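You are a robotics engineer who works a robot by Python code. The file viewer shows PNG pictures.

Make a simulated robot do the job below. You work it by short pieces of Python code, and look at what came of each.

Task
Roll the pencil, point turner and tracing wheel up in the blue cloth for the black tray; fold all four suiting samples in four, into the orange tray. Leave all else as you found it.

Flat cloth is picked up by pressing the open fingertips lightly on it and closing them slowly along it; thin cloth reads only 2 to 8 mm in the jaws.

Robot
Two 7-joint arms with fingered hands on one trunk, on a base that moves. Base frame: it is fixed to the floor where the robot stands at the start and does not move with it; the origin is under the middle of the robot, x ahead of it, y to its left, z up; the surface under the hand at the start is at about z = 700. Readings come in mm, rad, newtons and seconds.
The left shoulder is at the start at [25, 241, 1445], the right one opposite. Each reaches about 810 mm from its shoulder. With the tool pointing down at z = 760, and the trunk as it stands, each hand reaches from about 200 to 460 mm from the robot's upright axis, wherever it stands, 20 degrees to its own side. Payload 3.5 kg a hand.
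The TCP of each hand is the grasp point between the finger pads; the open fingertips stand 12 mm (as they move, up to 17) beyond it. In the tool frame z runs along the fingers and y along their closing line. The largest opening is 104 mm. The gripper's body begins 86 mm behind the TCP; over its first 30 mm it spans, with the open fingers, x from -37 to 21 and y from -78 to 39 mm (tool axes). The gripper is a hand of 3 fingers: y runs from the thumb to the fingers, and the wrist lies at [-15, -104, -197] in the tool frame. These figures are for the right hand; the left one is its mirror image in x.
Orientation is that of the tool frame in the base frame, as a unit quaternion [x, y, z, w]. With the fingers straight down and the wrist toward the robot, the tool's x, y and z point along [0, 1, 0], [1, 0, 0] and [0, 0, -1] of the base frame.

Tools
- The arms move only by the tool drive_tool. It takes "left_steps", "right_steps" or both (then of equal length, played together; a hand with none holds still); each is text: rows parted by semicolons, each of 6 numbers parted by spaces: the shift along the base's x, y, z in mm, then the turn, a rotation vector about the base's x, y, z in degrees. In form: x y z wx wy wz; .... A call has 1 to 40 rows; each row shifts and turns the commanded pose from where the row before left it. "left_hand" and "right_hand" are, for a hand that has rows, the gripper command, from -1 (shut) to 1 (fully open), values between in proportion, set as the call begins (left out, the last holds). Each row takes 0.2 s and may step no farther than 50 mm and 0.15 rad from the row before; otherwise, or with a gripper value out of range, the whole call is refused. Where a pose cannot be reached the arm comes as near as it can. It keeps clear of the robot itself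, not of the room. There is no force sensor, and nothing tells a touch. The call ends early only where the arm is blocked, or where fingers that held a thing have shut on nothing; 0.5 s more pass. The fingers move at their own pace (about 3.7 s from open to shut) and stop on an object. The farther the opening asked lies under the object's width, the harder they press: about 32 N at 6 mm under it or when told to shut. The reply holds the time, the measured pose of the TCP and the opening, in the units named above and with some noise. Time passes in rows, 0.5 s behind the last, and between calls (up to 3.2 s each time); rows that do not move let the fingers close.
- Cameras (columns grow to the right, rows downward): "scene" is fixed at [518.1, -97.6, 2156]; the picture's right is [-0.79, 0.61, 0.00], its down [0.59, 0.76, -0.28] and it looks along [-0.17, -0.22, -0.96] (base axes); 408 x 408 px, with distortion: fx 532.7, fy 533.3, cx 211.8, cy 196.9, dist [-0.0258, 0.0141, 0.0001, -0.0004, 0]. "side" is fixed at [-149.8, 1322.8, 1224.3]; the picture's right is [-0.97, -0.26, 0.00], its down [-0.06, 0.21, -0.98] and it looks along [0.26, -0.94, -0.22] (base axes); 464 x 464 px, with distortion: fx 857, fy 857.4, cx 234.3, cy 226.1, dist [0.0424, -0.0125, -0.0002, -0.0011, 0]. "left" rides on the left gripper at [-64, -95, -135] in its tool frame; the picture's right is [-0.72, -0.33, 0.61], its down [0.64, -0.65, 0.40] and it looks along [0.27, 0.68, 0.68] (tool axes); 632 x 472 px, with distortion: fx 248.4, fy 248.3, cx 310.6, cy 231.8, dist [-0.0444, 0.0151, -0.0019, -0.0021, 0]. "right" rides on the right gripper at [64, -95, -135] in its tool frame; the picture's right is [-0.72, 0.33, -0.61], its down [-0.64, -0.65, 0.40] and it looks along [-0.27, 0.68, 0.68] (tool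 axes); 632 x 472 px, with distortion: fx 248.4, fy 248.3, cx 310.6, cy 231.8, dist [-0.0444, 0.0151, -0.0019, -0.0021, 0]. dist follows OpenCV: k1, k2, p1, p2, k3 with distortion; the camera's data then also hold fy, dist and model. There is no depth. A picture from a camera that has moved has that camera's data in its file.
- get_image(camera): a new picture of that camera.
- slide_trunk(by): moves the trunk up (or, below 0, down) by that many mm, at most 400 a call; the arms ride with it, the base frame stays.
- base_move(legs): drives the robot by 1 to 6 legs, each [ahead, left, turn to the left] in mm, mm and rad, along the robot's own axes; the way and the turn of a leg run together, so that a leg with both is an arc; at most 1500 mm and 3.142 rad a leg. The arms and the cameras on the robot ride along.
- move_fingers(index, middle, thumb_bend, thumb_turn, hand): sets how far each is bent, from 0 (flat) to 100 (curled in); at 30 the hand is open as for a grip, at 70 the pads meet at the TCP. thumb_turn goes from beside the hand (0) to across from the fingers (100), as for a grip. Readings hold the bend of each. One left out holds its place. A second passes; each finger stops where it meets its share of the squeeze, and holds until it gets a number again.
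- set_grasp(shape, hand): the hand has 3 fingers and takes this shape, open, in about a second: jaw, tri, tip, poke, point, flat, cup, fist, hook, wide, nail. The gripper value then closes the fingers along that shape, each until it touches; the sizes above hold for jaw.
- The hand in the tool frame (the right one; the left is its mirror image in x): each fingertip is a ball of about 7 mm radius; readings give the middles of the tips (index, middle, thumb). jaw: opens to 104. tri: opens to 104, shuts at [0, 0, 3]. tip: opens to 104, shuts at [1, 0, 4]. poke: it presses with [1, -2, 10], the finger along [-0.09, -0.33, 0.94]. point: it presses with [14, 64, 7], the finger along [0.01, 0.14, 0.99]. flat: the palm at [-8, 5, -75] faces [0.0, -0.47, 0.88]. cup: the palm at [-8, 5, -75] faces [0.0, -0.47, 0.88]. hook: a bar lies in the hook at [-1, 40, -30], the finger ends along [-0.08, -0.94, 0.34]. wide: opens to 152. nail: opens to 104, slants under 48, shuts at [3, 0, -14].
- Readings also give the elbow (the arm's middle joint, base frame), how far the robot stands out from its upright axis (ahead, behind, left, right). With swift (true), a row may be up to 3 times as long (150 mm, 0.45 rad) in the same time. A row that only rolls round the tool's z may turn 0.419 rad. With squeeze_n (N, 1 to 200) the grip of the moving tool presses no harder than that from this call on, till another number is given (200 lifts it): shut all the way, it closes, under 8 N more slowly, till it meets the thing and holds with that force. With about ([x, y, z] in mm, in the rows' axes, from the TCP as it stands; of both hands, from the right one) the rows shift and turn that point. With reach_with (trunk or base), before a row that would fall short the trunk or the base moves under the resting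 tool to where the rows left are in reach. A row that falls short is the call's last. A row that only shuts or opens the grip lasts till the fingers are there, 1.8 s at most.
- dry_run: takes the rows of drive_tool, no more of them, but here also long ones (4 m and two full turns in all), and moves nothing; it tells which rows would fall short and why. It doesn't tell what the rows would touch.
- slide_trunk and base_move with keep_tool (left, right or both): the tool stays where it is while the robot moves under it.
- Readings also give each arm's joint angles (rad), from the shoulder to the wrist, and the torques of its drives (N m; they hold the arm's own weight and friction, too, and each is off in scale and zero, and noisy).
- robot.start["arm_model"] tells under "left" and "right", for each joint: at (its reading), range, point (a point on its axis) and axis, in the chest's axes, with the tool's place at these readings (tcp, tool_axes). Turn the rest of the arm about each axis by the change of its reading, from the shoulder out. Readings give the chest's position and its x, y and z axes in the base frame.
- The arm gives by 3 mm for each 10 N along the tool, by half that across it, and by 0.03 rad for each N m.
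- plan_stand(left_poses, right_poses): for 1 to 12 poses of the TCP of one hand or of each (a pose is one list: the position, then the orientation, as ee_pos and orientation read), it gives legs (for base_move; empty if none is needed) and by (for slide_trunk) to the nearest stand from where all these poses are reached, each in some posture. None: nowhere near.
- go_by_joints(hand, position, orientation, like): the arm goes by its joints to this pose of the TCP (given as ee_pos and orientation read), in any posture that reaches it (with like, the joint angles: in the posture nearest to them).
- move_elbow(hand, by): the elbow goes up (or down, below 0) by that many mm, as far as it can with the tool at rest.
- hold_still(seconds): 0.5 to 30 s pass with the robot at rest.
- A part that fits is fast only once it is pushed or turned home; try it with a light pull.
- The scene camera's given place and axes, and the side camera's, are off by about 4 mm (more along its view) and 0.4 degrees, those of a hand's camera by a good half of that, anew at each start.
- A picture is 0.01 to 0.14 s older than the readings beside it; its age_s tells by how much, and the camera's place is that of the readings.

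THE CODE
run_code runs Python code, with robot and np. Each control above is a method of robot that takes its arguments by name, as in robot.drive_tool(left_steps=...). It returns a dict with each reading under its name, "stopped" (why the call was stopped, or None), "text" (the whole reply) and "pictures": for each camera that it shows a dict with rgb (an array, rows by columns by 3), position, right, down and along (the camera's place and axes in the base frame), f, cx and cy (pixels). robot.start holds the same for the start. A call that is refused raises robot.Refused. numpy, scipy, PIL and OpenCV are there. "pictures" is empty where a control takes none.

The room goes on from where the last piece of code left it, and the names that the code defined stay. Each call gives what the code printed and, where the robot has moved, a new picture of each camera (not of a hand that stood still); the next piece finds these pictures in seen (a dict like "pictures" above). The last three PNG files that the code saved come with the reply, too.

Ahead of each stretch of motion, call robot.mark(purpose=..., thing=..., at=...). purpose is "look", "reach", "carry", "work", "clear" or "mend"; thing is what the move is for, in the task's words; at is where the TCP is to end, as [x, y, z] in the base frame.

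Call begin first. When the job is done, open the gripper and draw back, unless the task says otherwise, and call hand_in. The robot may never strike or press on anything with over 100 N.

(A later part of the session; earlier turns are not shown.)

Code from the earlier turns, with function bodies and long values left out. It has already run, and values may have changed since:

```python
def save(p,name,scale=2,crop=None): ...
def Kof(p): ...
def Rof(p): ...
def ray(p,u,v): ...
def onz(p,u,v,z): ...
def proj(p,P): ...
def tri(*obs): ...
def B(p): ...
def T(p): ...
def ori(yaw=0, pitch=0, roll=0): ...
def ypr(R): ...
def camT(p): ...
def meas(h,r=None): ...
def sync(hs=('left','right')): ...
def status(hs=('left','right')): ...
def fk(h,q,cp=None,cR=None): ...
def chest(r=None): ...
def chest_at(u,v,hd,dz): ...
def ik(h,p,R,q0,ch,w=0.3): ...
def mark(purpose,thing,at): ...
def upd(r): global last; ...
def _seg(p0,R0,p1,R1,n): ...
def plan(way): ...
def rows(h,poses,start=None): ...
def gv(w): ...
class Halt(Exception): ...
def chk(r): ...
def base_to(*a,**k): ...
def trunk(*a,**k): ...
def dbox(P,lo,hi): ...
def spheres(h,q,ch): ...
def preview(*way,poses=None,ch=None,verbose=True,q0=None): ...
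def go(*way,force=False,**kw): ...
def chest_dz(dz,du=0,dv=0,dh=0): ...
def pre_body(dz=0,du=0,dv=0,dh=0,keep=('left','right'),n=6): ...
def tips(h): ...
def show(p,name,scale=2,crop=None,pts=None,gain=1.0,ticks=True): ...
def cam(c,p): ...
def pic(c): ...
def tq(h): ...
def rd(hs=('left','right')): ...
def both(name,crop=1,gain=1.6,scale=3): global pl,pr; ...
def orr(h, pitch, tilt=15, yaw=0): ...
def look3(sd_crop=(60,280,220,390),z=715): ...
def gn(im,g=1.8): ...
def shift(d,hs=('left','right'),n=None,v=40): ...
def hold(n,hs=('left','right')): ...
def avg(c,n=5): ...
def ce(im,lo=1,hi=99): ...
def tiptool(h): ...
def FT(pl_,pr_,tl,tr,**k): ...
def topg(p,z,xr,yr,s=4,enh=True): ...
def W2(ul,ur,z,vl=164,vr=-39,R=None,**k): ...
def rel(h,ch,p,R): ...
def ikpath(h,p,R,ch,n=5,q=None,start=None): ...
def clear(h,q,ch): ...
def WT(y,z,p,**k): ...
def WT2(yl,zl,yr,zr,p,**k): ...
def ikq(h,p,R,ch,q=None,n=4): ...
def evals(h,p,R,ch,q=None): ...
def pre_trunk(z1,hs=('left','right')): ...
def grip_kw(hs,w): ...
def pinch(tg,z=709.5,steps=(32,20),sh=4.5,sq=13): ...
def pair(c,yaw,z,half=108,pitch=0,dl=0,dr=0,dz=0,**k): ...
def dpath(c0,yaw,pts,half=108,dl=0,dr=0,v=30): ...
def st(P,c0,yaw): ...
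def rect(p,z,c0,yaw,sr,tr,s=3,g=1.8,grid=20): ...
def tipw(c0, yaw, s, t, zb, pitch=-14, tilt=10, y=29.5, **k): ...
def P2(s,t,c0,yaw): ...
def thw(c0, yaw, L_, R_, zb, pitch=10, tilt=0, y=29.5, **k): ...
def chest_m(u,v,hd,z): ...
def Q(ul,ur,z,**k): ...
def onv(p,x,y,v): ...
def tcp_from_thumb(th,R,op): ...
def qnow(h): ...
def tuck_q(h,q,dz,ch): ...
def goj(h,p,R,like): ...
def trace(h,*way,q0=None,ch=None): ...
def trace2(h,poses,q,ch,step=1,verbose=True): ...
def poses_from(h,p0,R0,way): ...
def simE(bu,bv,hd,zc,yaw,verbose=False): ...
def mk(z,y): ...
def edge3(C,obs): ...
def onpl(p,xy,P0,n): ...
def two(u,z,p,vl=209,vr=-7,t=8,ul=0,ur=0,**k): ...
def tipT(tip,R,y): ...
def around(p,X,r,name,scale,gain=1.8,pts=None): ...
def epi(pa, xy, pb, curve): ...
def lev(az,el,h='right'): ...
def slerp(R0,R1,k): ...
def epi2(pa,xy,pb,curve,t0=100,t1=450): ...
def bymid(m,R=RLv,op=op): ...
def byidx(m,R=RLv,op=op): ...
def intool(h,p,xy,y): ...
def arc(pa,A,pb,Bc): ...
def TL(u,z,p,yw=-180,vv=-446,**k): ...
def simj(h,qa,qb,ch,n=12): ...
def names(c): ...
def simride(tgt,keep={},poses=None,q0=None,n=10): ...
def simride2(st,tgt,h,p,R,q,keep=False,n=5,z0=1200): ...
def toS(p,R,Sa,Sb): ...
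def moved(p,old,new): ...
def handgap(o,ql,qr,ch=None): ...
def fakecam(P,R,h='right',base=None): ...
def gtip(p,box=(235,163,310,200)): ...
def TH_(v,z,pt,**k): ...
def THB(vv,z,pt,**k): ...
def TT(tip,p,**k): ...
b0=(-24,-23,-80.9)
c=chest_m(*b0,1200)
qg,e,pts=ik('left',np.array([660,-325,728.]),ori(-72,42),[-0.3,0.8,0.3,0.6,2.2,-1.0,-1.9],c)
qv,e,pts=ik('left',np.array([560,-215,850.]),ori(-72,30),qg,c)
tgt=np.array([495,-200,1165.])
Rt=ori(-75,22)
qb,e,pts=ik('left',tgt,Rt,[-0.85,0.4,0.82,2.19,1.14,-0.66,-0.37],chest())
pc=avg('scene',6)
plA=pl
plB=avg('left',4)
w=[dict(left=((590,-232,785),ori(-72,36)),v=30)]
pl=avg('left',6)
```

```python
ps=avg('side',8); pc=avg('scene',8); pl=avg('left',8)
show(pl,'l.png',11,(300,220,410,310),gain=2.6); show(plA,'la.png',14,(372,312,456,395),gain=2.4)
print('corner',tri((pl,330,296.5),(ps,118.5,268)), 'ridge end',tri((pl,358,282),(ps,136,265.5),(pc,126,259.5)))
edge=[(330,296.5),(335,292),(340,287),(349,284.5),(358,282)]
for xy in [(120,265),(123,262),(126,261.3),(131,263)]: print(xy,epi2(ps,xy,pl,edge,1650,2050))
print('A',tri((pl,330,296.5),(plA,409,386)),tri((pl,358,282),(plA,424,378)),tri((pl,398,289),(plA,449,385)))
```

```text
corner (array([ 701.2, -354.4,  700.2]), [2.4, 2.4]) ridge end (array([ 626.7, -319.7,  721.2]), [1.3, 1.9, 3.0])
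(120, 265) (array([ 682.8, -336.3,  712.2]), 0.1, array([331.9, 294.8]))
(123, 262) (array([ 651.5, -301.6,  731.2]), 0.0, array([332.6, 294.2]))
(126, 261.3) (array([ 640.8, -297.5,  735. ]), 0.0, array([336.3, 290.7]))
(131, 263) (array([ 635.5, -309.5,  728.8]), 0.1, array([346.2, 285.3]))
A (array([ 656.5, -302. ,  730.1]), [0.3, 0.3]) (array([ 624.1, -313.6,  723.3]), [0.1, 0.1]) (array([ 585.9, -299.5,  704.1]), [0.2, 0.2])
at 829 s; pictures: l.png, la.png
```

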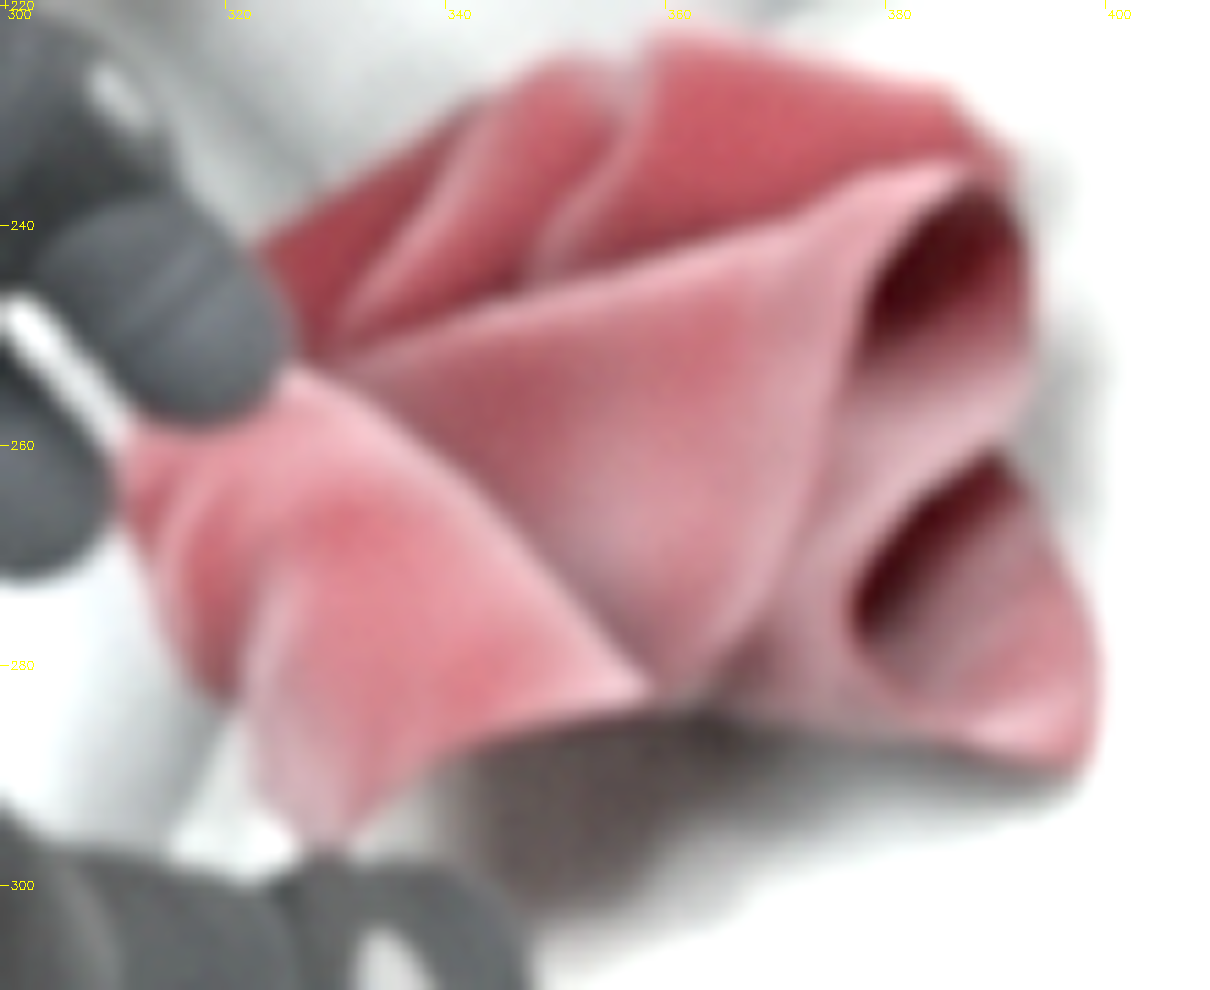

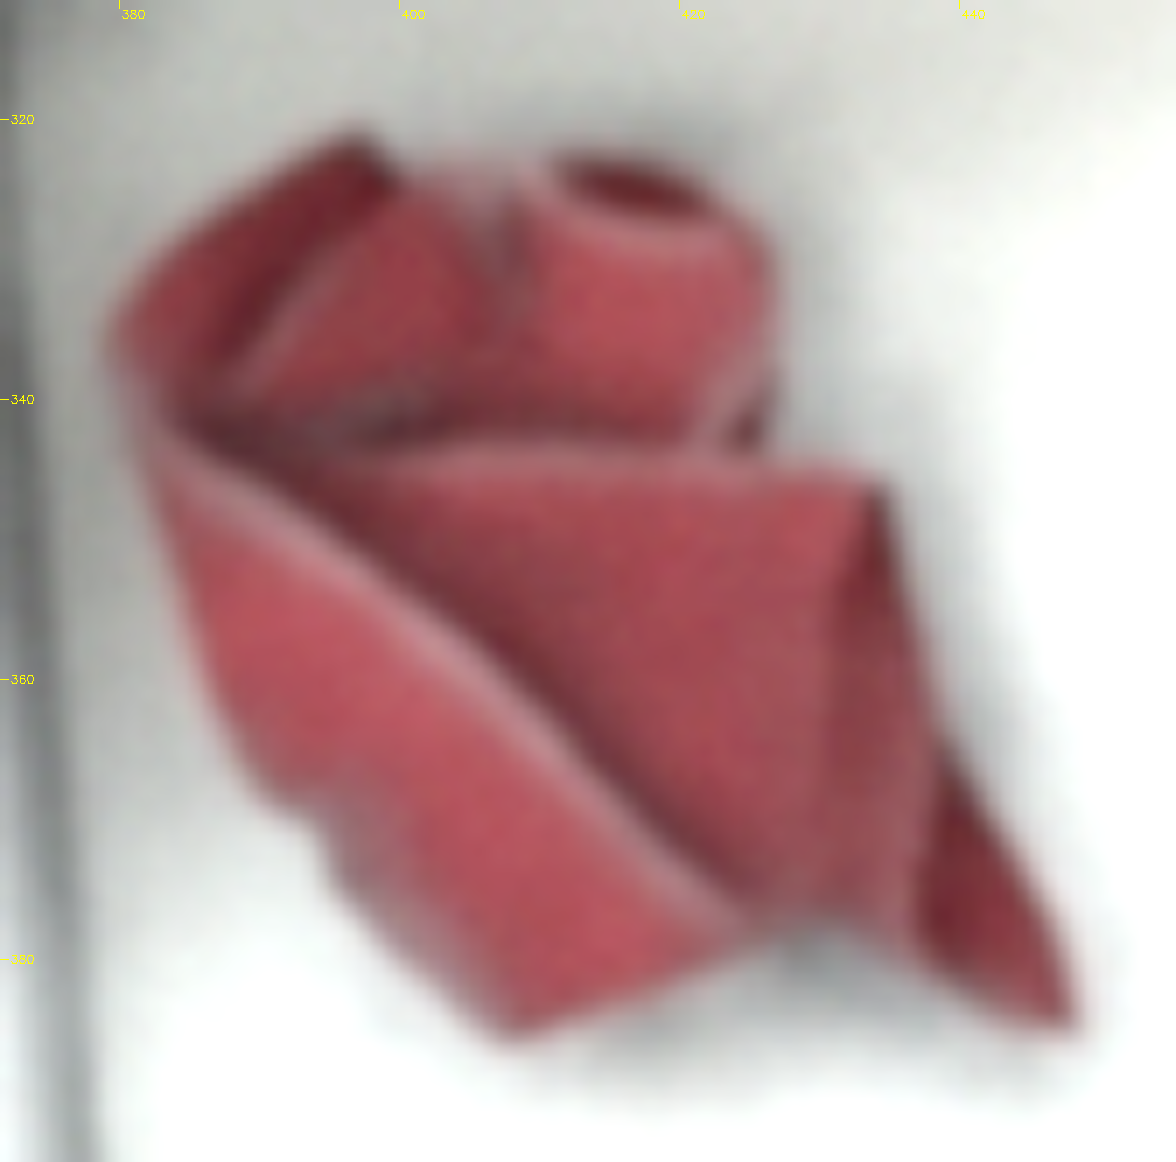

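```python
edge=[(358,282),(349,284.5),(340,287),(335,292),(330,296.5),(324,292),(321.5,284)]
for xy in [(423,378.5),(416,383),(408.5,386),(403,382),(396,375),(394,371)]: print('A',xy,epi2(plA,xy,pl,edge,450,750))
ridge=[(358,282),(347,269),(337,259),(326,253)]
for xy in [(414,370),(405,361),(395,352),(386,346)]: print('ridge',xy,epi2(plA,xy,pl,ridge,450,750))
low=[(360,284),(375,285.5),(398,289)]
for xy in [(430,377),(437,380),(443,383)]: print('low',xy,epi2(plA,xy,pl,low,450,750))
sideE=[(136,265.5),(131,263),(126,261.3),(122,263),(119,267),(118,268)]
for xy in [(349,284.5),(340,287),(335,292),(330,296.5)]: print('S',xy,epi2(pl,xy,ps,sideE,200,420))
for xy in [(423,378.5),(416,383),(408.5,386),(403,382),(396,375)]: print('AS',xy,epi2(plA,xy,ps,sideE,450,750))
```

```text
A (423, 378.5) (array([ 625.9, -312.5,  724.7]), 0.1, array([355.7, 282.6]))
A (416, 383) (array([ 638.3, -303.2,  733.9]), 0.1, array([340., 287.]))
A (408.5, 386) (array([ 657.3, -302.3,  730.2]), 0.0, array([329.7, 296.3]))
A (403, 382) (array([ 666.2, -310.4,  734. ]), 0.2, array([324., 292.]))
A (396, 375) (array([ 685.9, -332.3,  723.2]), 0.2, array([324., 292.]))
A (394, 371) (array([ 700.4, -351.3,  703.2]), 0.0, array([330.1, 296.4]))
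ridge (414, 370) (array([ 625.3, -316.1,  759.8]), 0.1, array([335.3, 258.1]))
ridge (405, 361) (array([ 643.5, -340.2,  754.9]), 0.1, array([331.9, 256.2]))
ridge (395, 352) (array([ 663.9, -365.4,  754. ]), 0.1, array([326.3, 253.2]))
ridge (386, 346) (array([ 688.7, -389.6,  746.6]), 4.4, array([326., 253.]))
low (430, 377) (array([ 617.3, -319.2,  708.8]), 0.1, array([371.9, 285.2]))
low (437, 380) (array([ 605.3, -311.7,  706.8]), 0.2, array([381.5, 286.5]))
low (443, 383) (array([ 595.1, -304.2,  706.7]), 0.2, array([389.2, 287.7]))
S (349, 284.5) (array([ 633.2, -311.2,  727.1]), 0.0, array([132.3, 263.6]))
S (340, 287) (array([ 644.1, -310.6,  730. ]), 0.0, array([128.1, 262. ]))
S (335, 292) (array([ 647.2, -302.1,  732. ]), 0.0, array([124.8, 261.8]))
S (330, 296.5) (array([ 656.9, -302. ,  730. ]), 1.2, array([122., 263.]))
AS (423, 378.5) (array([ 626.2, -312.9,  723.9]), 0.0, array([135.4, 265.2]))
AS (416, 383) (array([ 639.3, -304.1,  731.8]), 0.1, array([128.3, 262.1]))
AS (408.5, 386) (array([ 661.5, -305.8,  721.8]), 0.0, array([120.5, 265.1]))
AS (403, 382) (array([ 679. , -321.3,  709.1]), 0.2, array([118., 268.]))
AS (396, 375) (array([ 696.9, -341.8,  702.9]), 1.7, array([118., 268.]))
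at 829 s; pictures: none, as the robot has not moved
```

```python
RG=ori(-68,45); OP=50
def TG(th,R_=None,**k):
    R_=R_ or RG; return dict(left=(tcp_from_thumb(th,R_,OP),R_),**k)
w=[TG((624,-268,722),v=20),TG((637,-301,711),v=14),TG((645,-321,712),v=9),TG((647,-326,722),n=2)]
preview(*w); trace('left',*w)
go(*w,L=OP); status(['left']); print(tips('left').round(1))
pl=avg('left',6); ps=avg('side',6)
show(pl,'l.png',6,(250,180,440,380),gain=2.8); show(ps,'s.png',10,(95,205,190,290),gain=2.2)
```

```text
left 12 rows; clearance (39, 'table', 15, 6) ik err 0.0 end elbow [367. -20. 933.] q [ 0.03  0.45  0.68  0.98  2.25 -0.65 -1.97] ext 539
[ 600. -246.  776.] [320.  91. 948.] (98, 'table', 15) [-0.4   0.33  0.8   1.5   2.03 -0.61 -1.58]
[ 611. -260.  766.] [324.  72. 939.] (82, 'table', 15) [-0.32  0.34  0.79  1.4   2.1  -0.63 -1.69]
[ 621. -274.  757.] [330.  51. 933.] (66, 'table', 15) [-0.24  0.34  0.78  1.29  2.17 -0.65 -1.81]
[ 632. -287.  747.] [337.  28. 928.] (50, 'table', 15) [-0.15  0.36  0.78  1.16  2.24 -0.69 -1.93]
[ 636. -298.  743.] [343.  18. 928.] (47, 'table', 15) [-0.11  0.37  0.76  1.11  2.25 -0.69 -1.95]
[ 640. -309.  740.] [350.   6. 928.] (43, 'table', 15) [-0.07  0.39  0.74  1.06  2.26 -0.69 -1.98]
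[ 645. -320.  736.] [356.  -5. 929.] (39, 'table', 15) [-0.03  0.41  0.72  1.    2.27 -0.69 -2.  ]
[ 647. -327.  736.] [360. -11. 930.] (40, 'table', 15) [-0.01  0.42  0.71  0.98  2.28 -0.69 -2.01]
[ 650. -334.  737.] [364. -16. 931.] (40, 'table', 15) [ 0.01  0.43  0.69  0.96  2.28 -0.68 -2.02]
[ 653. -340.  737.] [367. -22. 933.] (40, 'table', 15) [ 0.03  0.44  0.68  0.93  2.28 -0.68 -2.02]
[ 654. -343.  742.] [368. -21. 933.] (45, 'table', 15) [ 0.03  0.45  0.67  0.96  2.27 -0.66 -2.  ]
[ 655. -345.  747.] [367. -20. 933.] (50, 'table', 15) [ 0.03  0.45  0.68  0.98  2.25 -0.65 -1.97]
left pos [ 654.5 -345.1  746.2] ypr [-68.5  44.8   0.4] err [-0.4  0.2 -0.9] w 48.6 elbow [355. -36. 925.] q [ 0.09  0.38  0.83  0.98  2.01 -0.73 -1.89]
t 832.0 base [-24. -23.] -80.9 chest [ -16.  -68. 1201.] stopped None
[[ 658.1 -371.   766.5]
 [ 674.7 -364.9  765.8]
 [ 645.9 -325.4  719.9]]
at 832 s; pictures: scene, left, side, l.png, s.png
```

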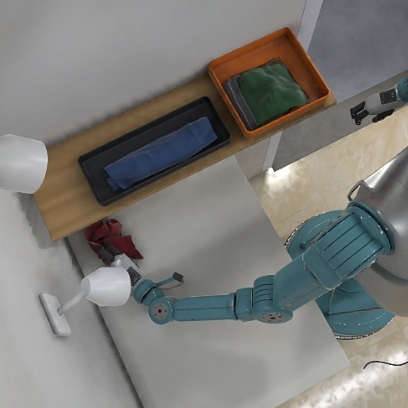

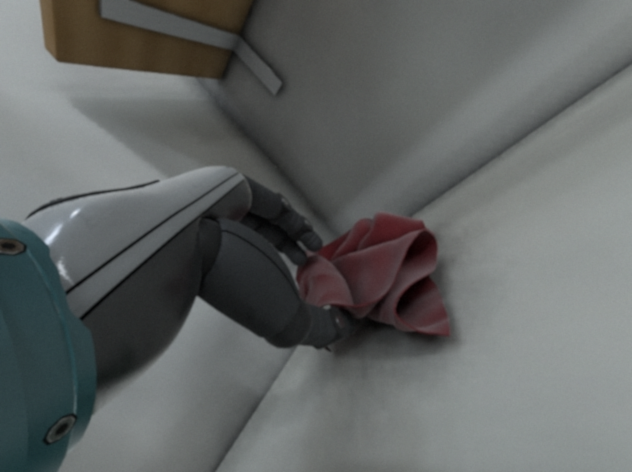

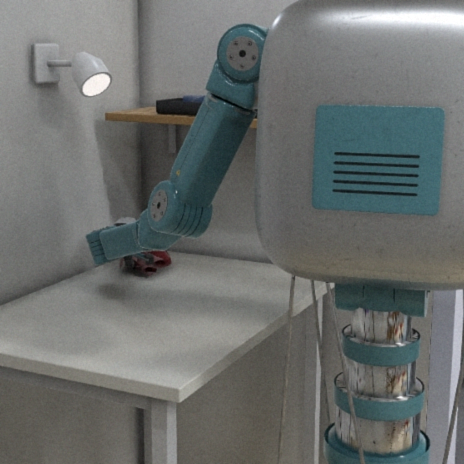

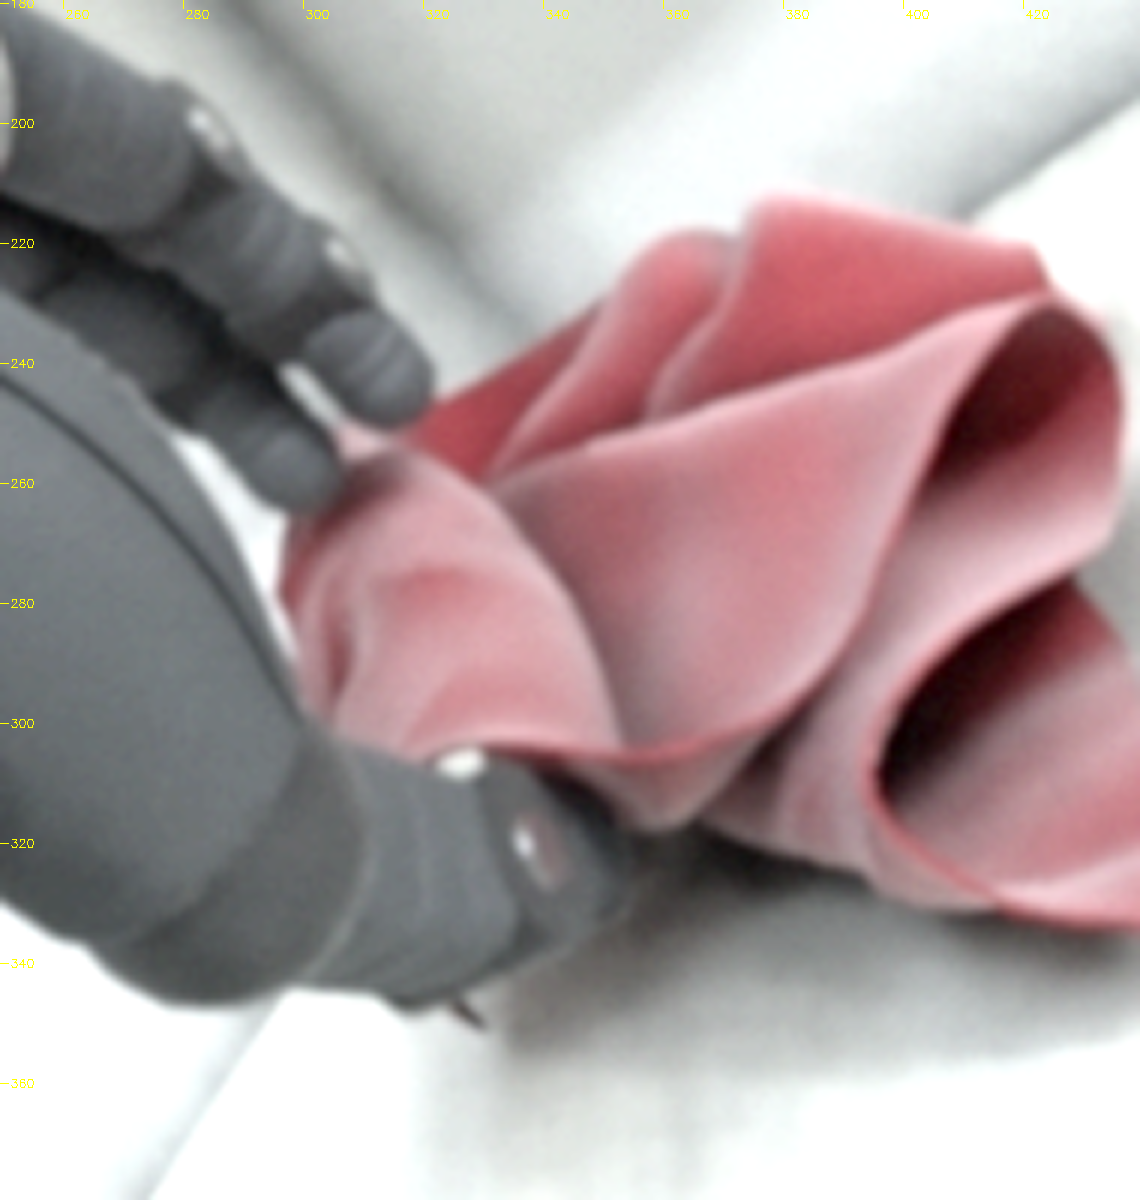

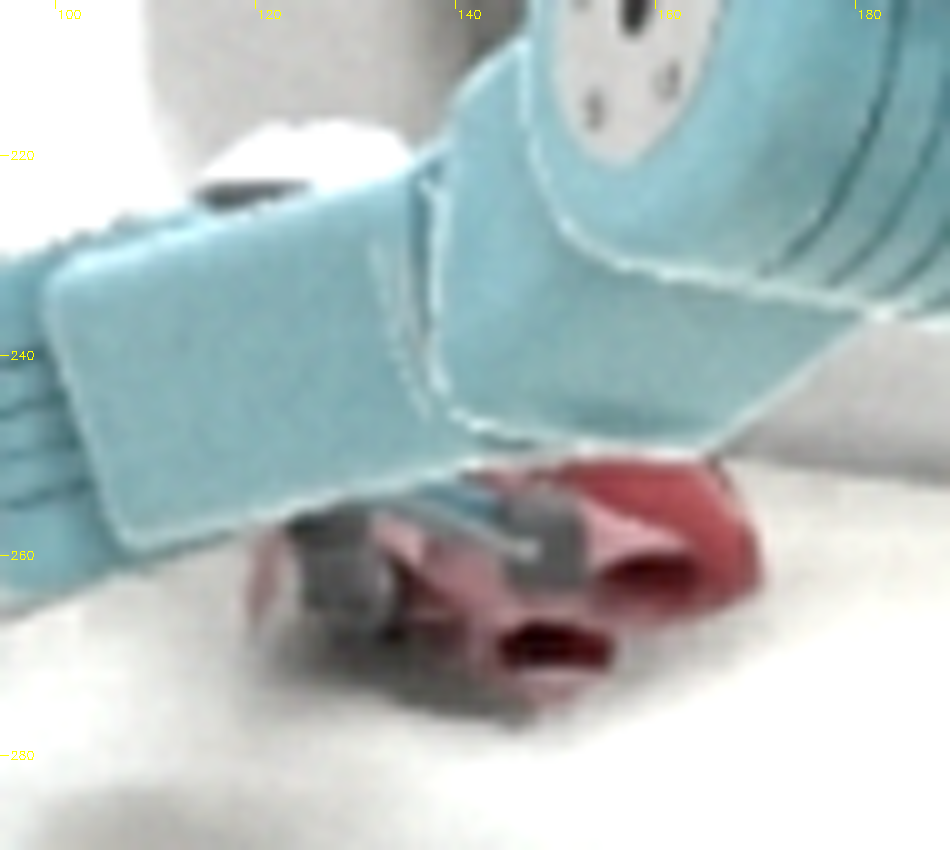

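```python
import inspect, time
status(['left','right'])
pl=avg('left',4); pc=avg('scene',4); ps=avg('side',4)
show(pl,'l.png',2); show(pc,'c.png',2.5); show(ps,'s.png',2)
```

```text
left pos [ 654.5 -345.1  746.2] ypr [-68.5  44.8   0.4] err [-0.4  0.2 -0.9] w 48.6 elbow [355. -36. 925.] q [ 0.09  0.38  0.83  0.98  2.01 -0.73 -1.89]
right pos [-135.4 -348.3  796.9] ypr [-22.7   4.8   0.1] err [ 0.2  0.1 -0.7] w 31.3 elbow [-500. -201. 1044.] q [ 0.22  1.1  -0.84  2.32  0.69 -0.7   0.04]
t 832.0 base [-24. -23.] -80.9 chest [ -16.  -68. 1201.] stopped None
at 832 s; pictures: l.png, c.png, s.png
```

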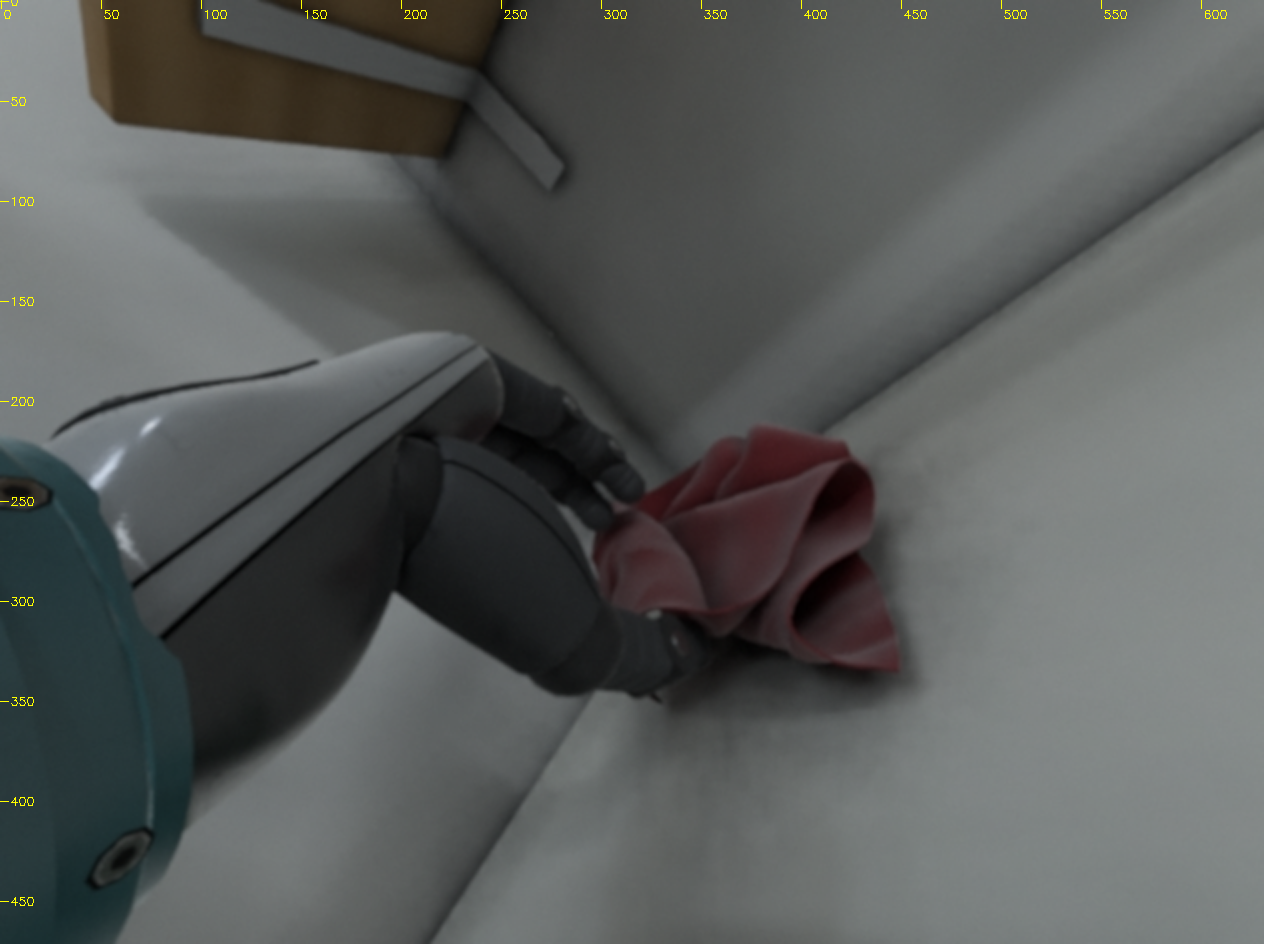

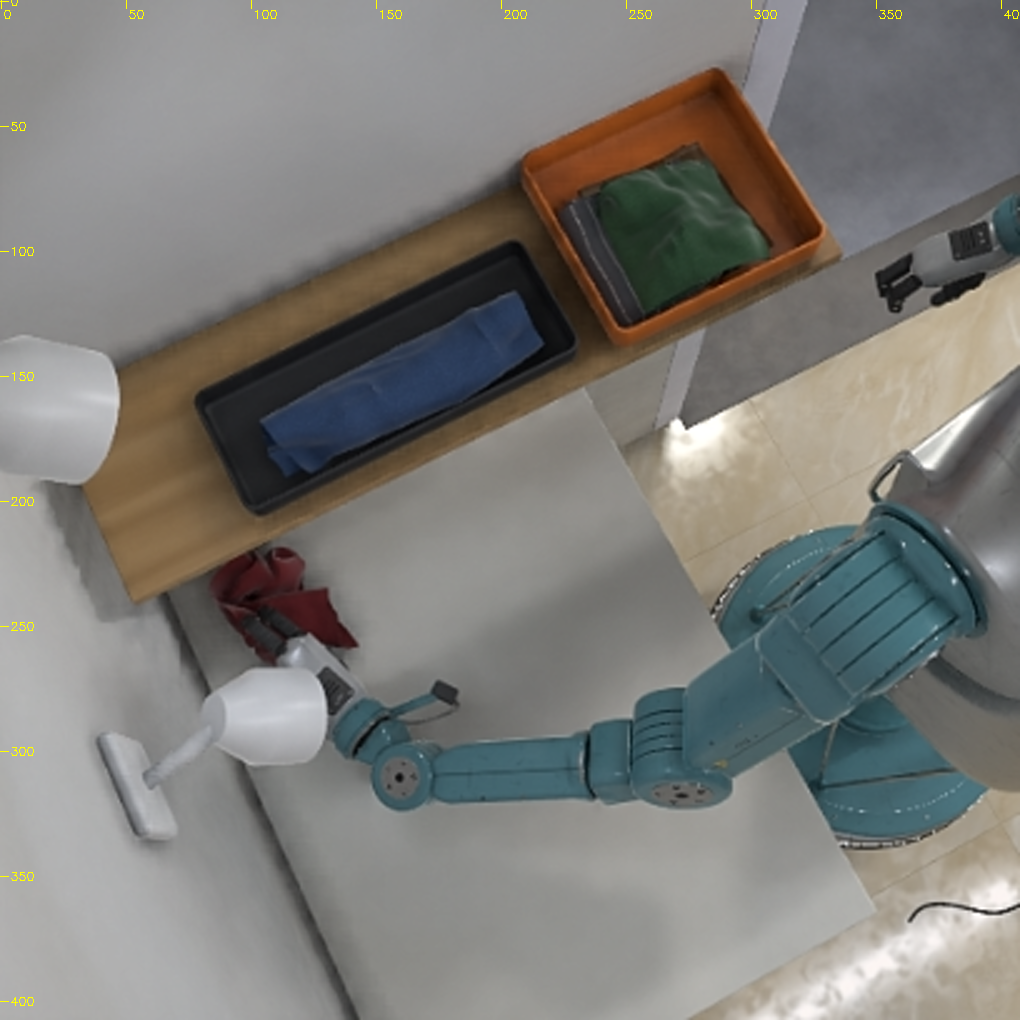

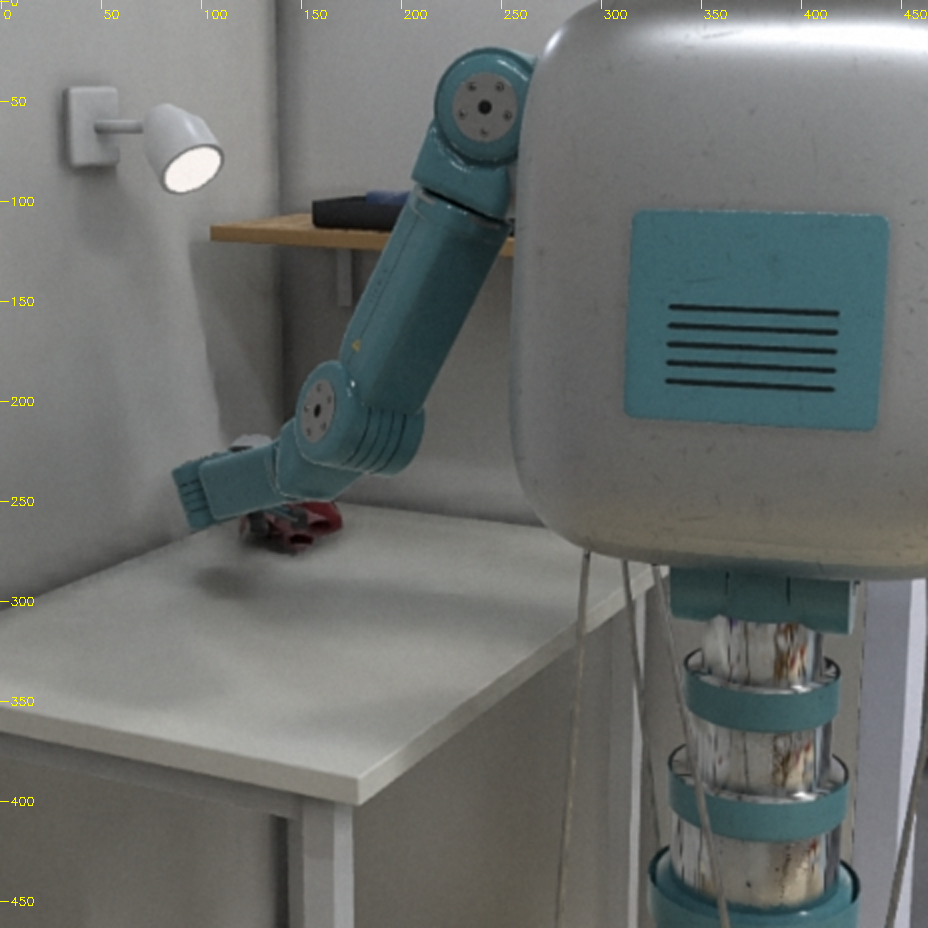

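```python
show(pl,'l.png',6,(270,190,470,370),gain=2.0)
show(pc,'c.png',10,(70,205,160,285),gain=1.6)
print(RG, OP)
print(tips('left'))
```

```text
Rotation.from_matrix(array([[ 9.27183855e-01,  2.64886862e-01,  2.64886862e-01],
                            [ 3.74606593e-01, -6.55617991e-01, -6.55617991e-01],
                            [ 5.55111512e-17,  7.07106781e-01, -7.07106781e-01]])) 50
[[ 658.13303059 -370.99628286  766.45021732]
 [ 674.65964246 -364.91403714  765.75208606]
 [ 645.92465908 -325.36819302  719.8948408 ]]
at 832 s; pictures: l.png, c.png
```

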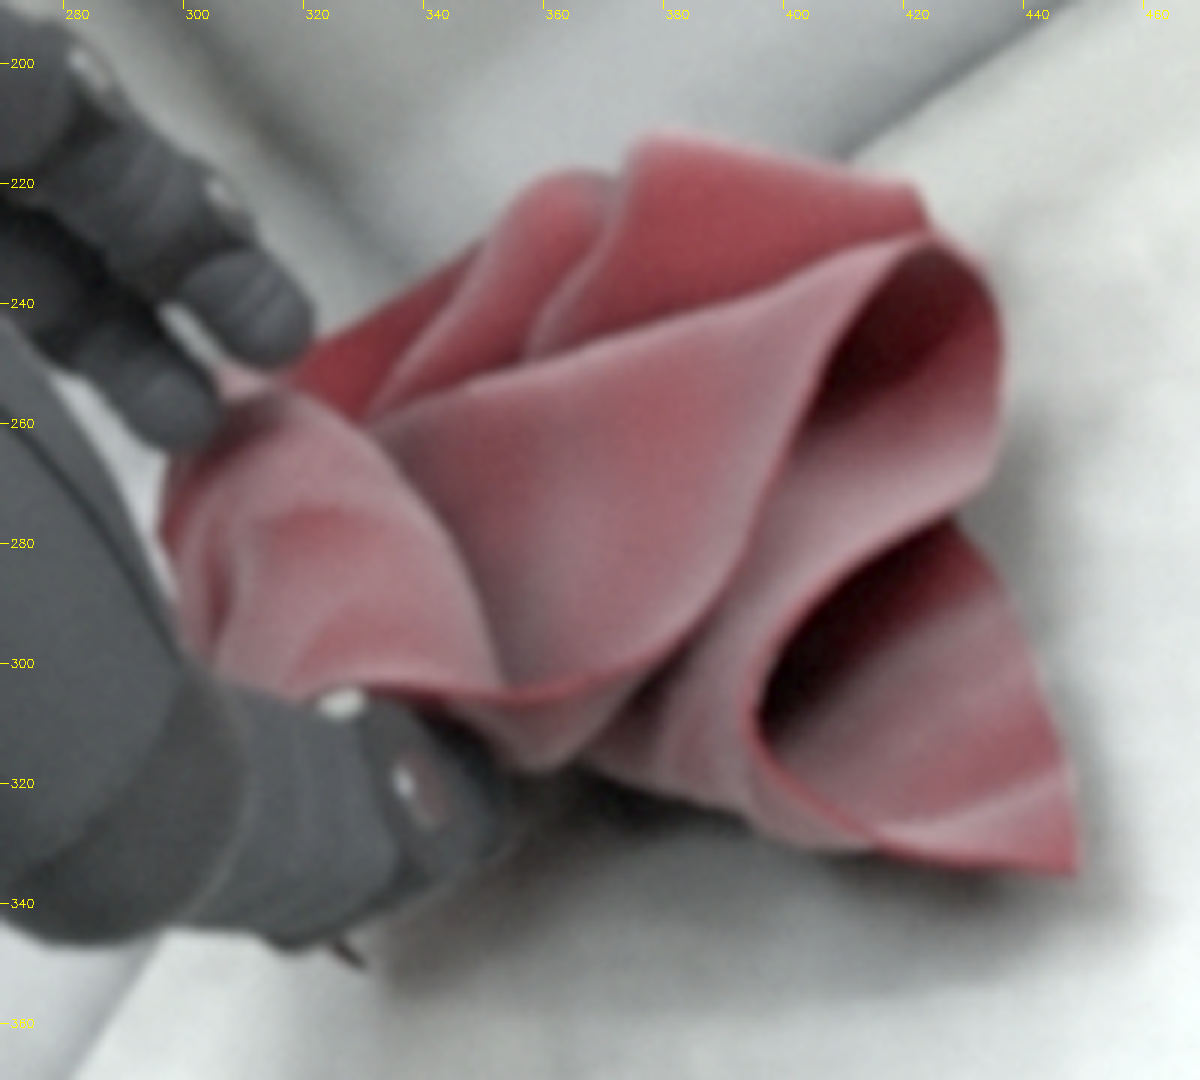

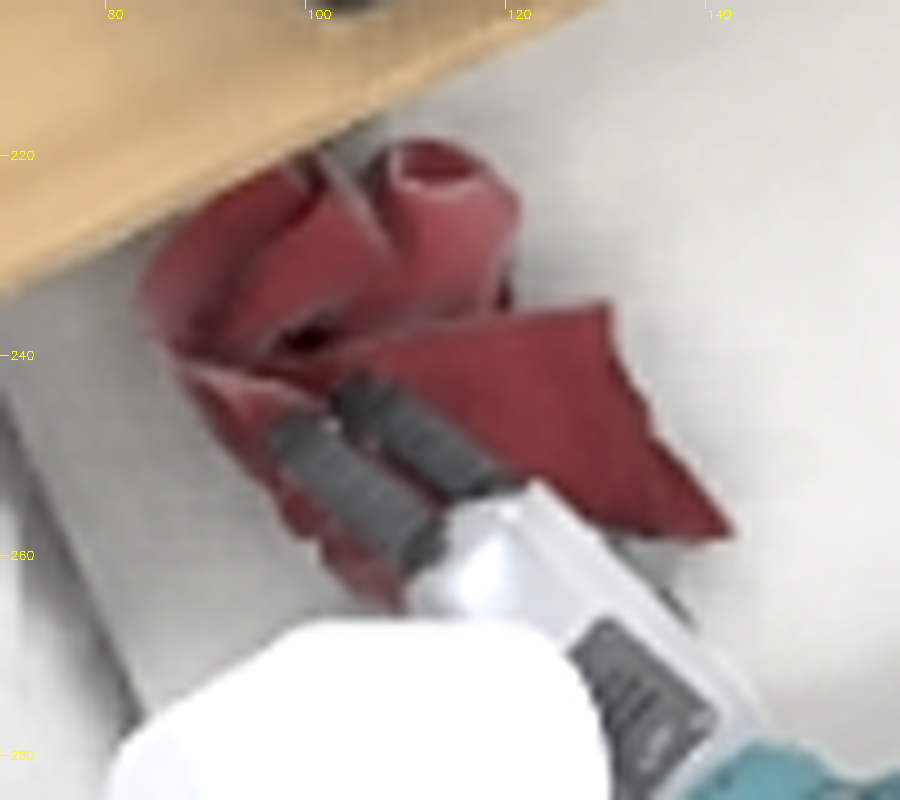

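```python
mark('reach','red suiting sample',(652,-331,745))
go(TG((647,-326,737),n=3))
go(dict(left=((652,-332,745),RG),n=9),dict(left=(None,None),n=2),L=0,squeeze_n=13)
status(['left']); print(tips('left').round())
pl=avg('left',4); show(pl,'l.png',6,(270,190,470,370),gain=2.0)
```

```text
left pos [ 652.4 -332.4  743.9] ypr [-68.2  44.9   0.1] err [ 0.4 -0.4 -1.1] w 0.0 elbow [353. -26. 924.] q [ 0.05  0.38  0.83  1.    2.05 -0.74 -1.9 ]
t 835.8 base [-24. -23.] -80.9 chest [ -16.  -69. 1200.] stopped None
[[ 648. -341.  744.]
 [ 664. -331.  741.]
 [ 651. -329.  735.]]
at 836 s; pictures: scene, left, side, l.png
```

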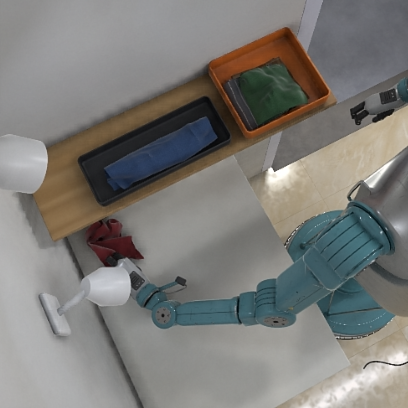

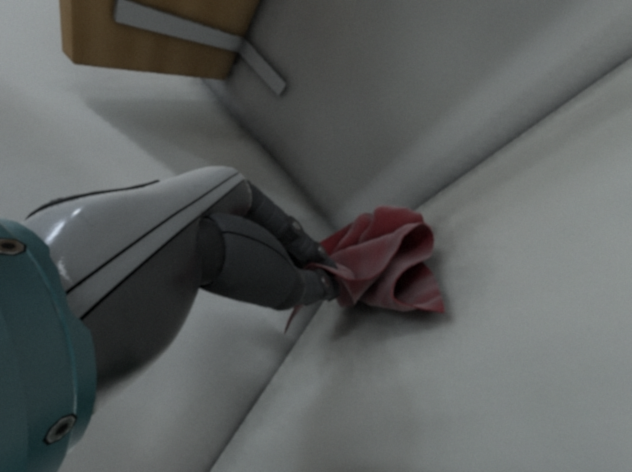

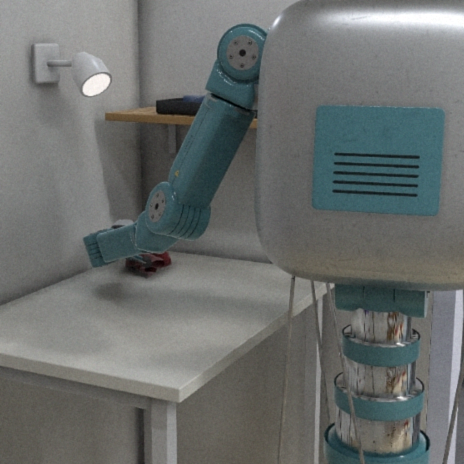

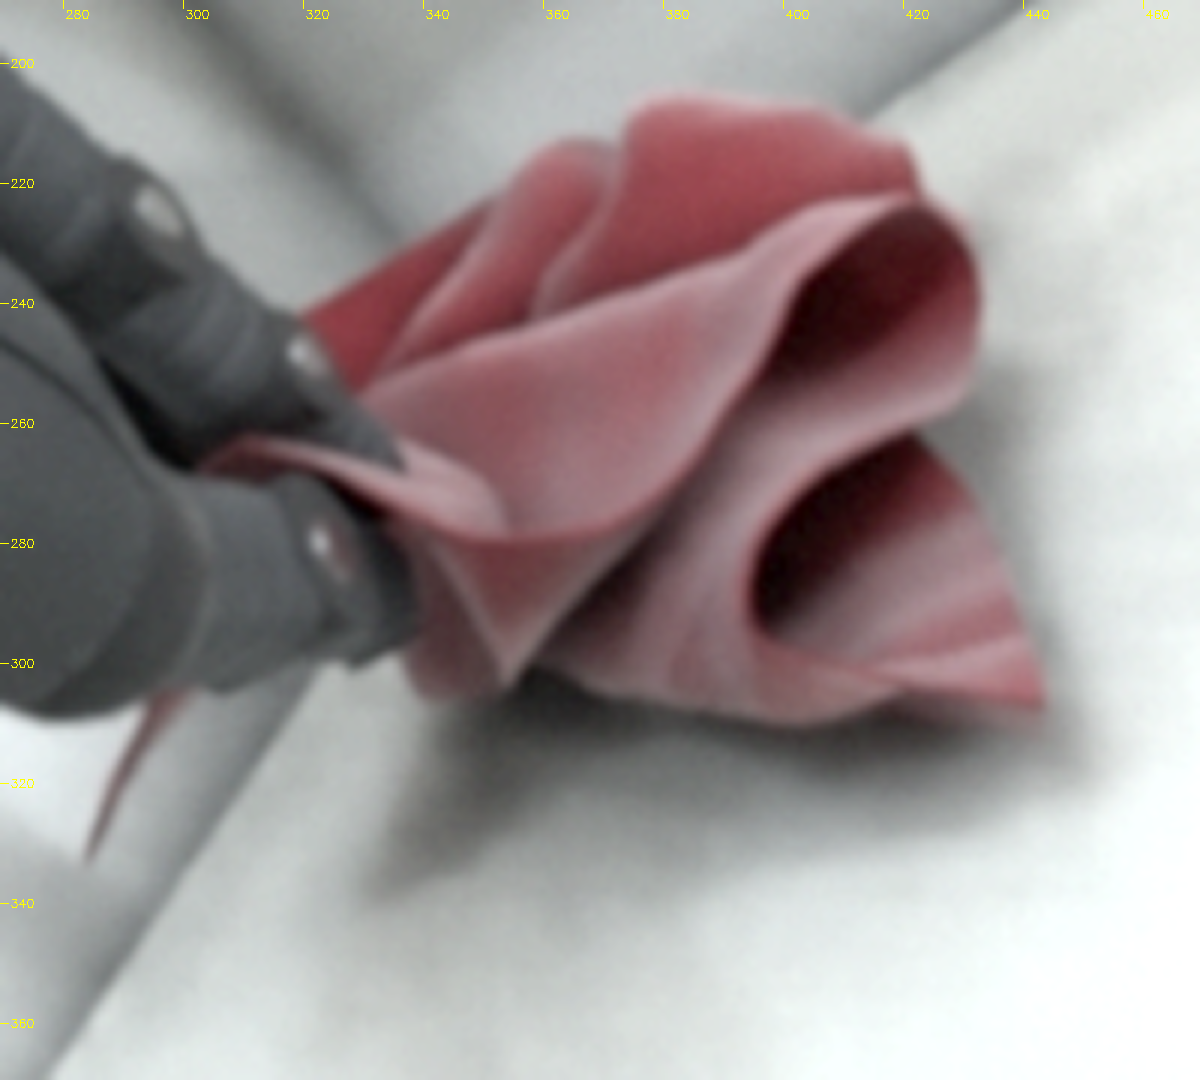

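```python
w=[dict(left=((625,-300,775),ori(-70,36)),v=18),dict(left=((570,-235,820),ori(-74,18)),v=28),dict(left=((500,-185,900),ori(-76,-6)),v=32),dict(left=((425,-235,1035),ori(-58,-22)),v=35)]
preview(*w); trace('left',*w)
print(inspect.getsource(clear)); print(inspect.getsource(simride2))
import sys
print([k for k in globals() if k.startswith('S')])
```

```text
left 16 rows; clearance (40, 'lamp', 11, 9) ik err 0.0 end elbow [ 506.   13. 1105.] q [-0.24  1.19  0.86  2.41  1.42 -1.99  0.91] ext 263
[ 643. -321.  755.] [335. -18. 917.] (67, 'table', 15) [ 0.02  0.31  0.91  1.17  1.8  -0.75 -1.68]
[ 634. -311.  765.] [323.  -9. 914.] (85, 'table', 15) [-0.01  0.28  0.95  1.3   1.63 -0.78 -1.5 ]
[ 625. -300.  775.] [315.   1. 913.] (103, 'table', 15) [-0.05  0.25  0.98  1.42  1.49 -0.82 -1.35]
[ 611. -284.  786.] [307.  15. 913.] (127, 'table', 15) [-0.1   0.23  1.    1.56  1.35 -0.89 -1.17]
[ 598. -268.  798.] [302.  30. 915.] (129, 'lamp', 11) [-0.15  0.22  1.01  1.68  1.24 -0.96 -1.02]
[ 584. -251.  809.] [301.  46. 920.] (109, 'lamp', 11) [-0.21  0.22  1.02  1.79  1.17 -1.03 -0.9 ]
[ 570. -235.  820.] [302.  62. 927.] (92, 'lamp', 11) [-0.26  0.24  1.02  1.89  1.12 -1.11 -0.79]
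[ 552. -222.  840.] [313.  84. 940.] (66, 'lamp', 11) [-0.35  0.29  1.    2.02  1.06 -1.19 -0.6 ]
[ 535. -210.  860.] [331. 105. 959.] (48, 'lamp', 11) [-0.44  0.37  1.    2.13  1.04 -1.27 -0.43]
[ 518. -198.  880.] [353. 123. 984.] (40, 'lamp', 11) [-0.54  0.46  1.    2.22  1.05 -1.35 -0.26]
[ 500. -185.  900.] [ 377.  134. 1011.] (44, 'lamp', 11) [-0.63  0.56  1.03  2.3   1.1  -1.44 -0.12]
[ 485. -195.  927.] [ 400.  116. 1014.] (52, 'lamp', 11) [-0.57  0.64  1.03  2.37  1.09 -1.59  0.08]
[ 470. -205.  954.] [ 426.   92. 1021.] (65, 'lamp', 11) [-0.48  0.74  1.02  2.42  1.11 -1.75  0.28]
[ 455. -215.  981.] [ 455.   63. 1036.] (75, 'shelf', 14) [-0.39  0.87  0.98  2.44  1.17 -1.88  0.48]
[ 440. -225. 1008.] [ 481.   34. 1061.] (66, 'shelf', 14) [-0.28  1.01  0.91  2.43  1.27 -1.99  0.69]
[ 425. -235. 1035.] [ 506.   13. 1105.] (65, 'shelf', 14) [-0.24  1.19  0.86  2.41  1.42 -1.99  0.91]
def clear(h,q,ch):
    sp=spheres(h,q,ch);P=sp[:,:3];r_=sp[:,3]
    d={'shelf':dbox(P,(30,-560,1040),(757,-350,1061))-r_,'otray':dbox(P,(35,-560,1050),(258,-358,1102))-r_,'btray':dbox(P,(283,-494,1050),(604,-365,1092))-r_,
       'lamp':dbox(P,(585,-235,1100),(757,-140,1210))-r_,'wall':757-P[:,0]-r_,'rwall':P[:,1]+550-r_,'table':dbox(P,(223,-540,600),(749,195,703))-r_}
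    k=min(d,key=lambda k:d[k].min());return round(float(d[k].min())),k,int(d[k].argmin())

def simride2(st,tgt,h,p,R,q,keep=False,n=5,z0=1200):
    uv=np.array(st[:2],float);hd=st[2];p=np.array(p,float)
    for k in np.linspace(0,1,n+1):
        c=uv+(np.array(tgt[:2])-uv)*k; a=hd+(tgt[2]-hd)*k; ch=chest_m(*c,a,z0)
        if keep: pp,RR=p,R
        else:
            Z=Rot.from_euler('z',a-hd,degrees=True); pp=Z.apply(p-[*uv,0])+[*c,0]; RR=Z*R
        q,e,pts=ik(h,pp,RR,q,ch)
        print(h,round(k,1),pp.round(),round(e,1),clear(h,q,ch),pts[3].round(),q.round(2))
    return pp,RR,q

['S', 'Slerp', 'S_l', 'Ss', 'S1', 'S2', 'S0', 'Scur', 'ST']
at 836 s; pictures: none, as the robot has not moved
```

```python
mark('carry','red suiting sample',(425,-250,1045))
w=[dict(left=((625,-300,775),ori(-70,36)),v=16),dict(left=((565,-238,818),ori(-74,18)),v=26),dict(left=((492,-195,895),ori(-76,-6)),v=30),dict(left=((425,-250,1045),ori(-58,-22)),v=33)]
preview(*w); go(*w); status(['left'])
pl=avg('left',4); pc=avg('scene',4); ps=avg('side',4)
show(pl,'l.png',2,gain=1.6); around(pc,(425,-250,950),60,'c.png',8,1.4); around(ps,(425,-250,920),100,'s.png',5,1.4)
```

```text
left 18 rows; clearance (44, 'lamp', 11, 10) ik err 0.0 end elbow [ 514.    3. 1127.] q [-0.22  1.28  0.83  2.36  1.45 -1.94  0.95] ext 275
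left pos [ 425.3 -249.5 1044.7] ypr [-58.2 -21.8   0. ] err [ 0.3  0.5 -0.3] w 0.0 elbow [ 517.   21. 1159.] q [-0.63  1.34  1.16  2.36  1.5  -1.81  0.96]
t 840.7 base [-24. -23.] -80.9 chest [ -16.  -68. 1200.] stopped None
at 841 s; pictures: scene, left, side, l.png, c.png, s.png
```

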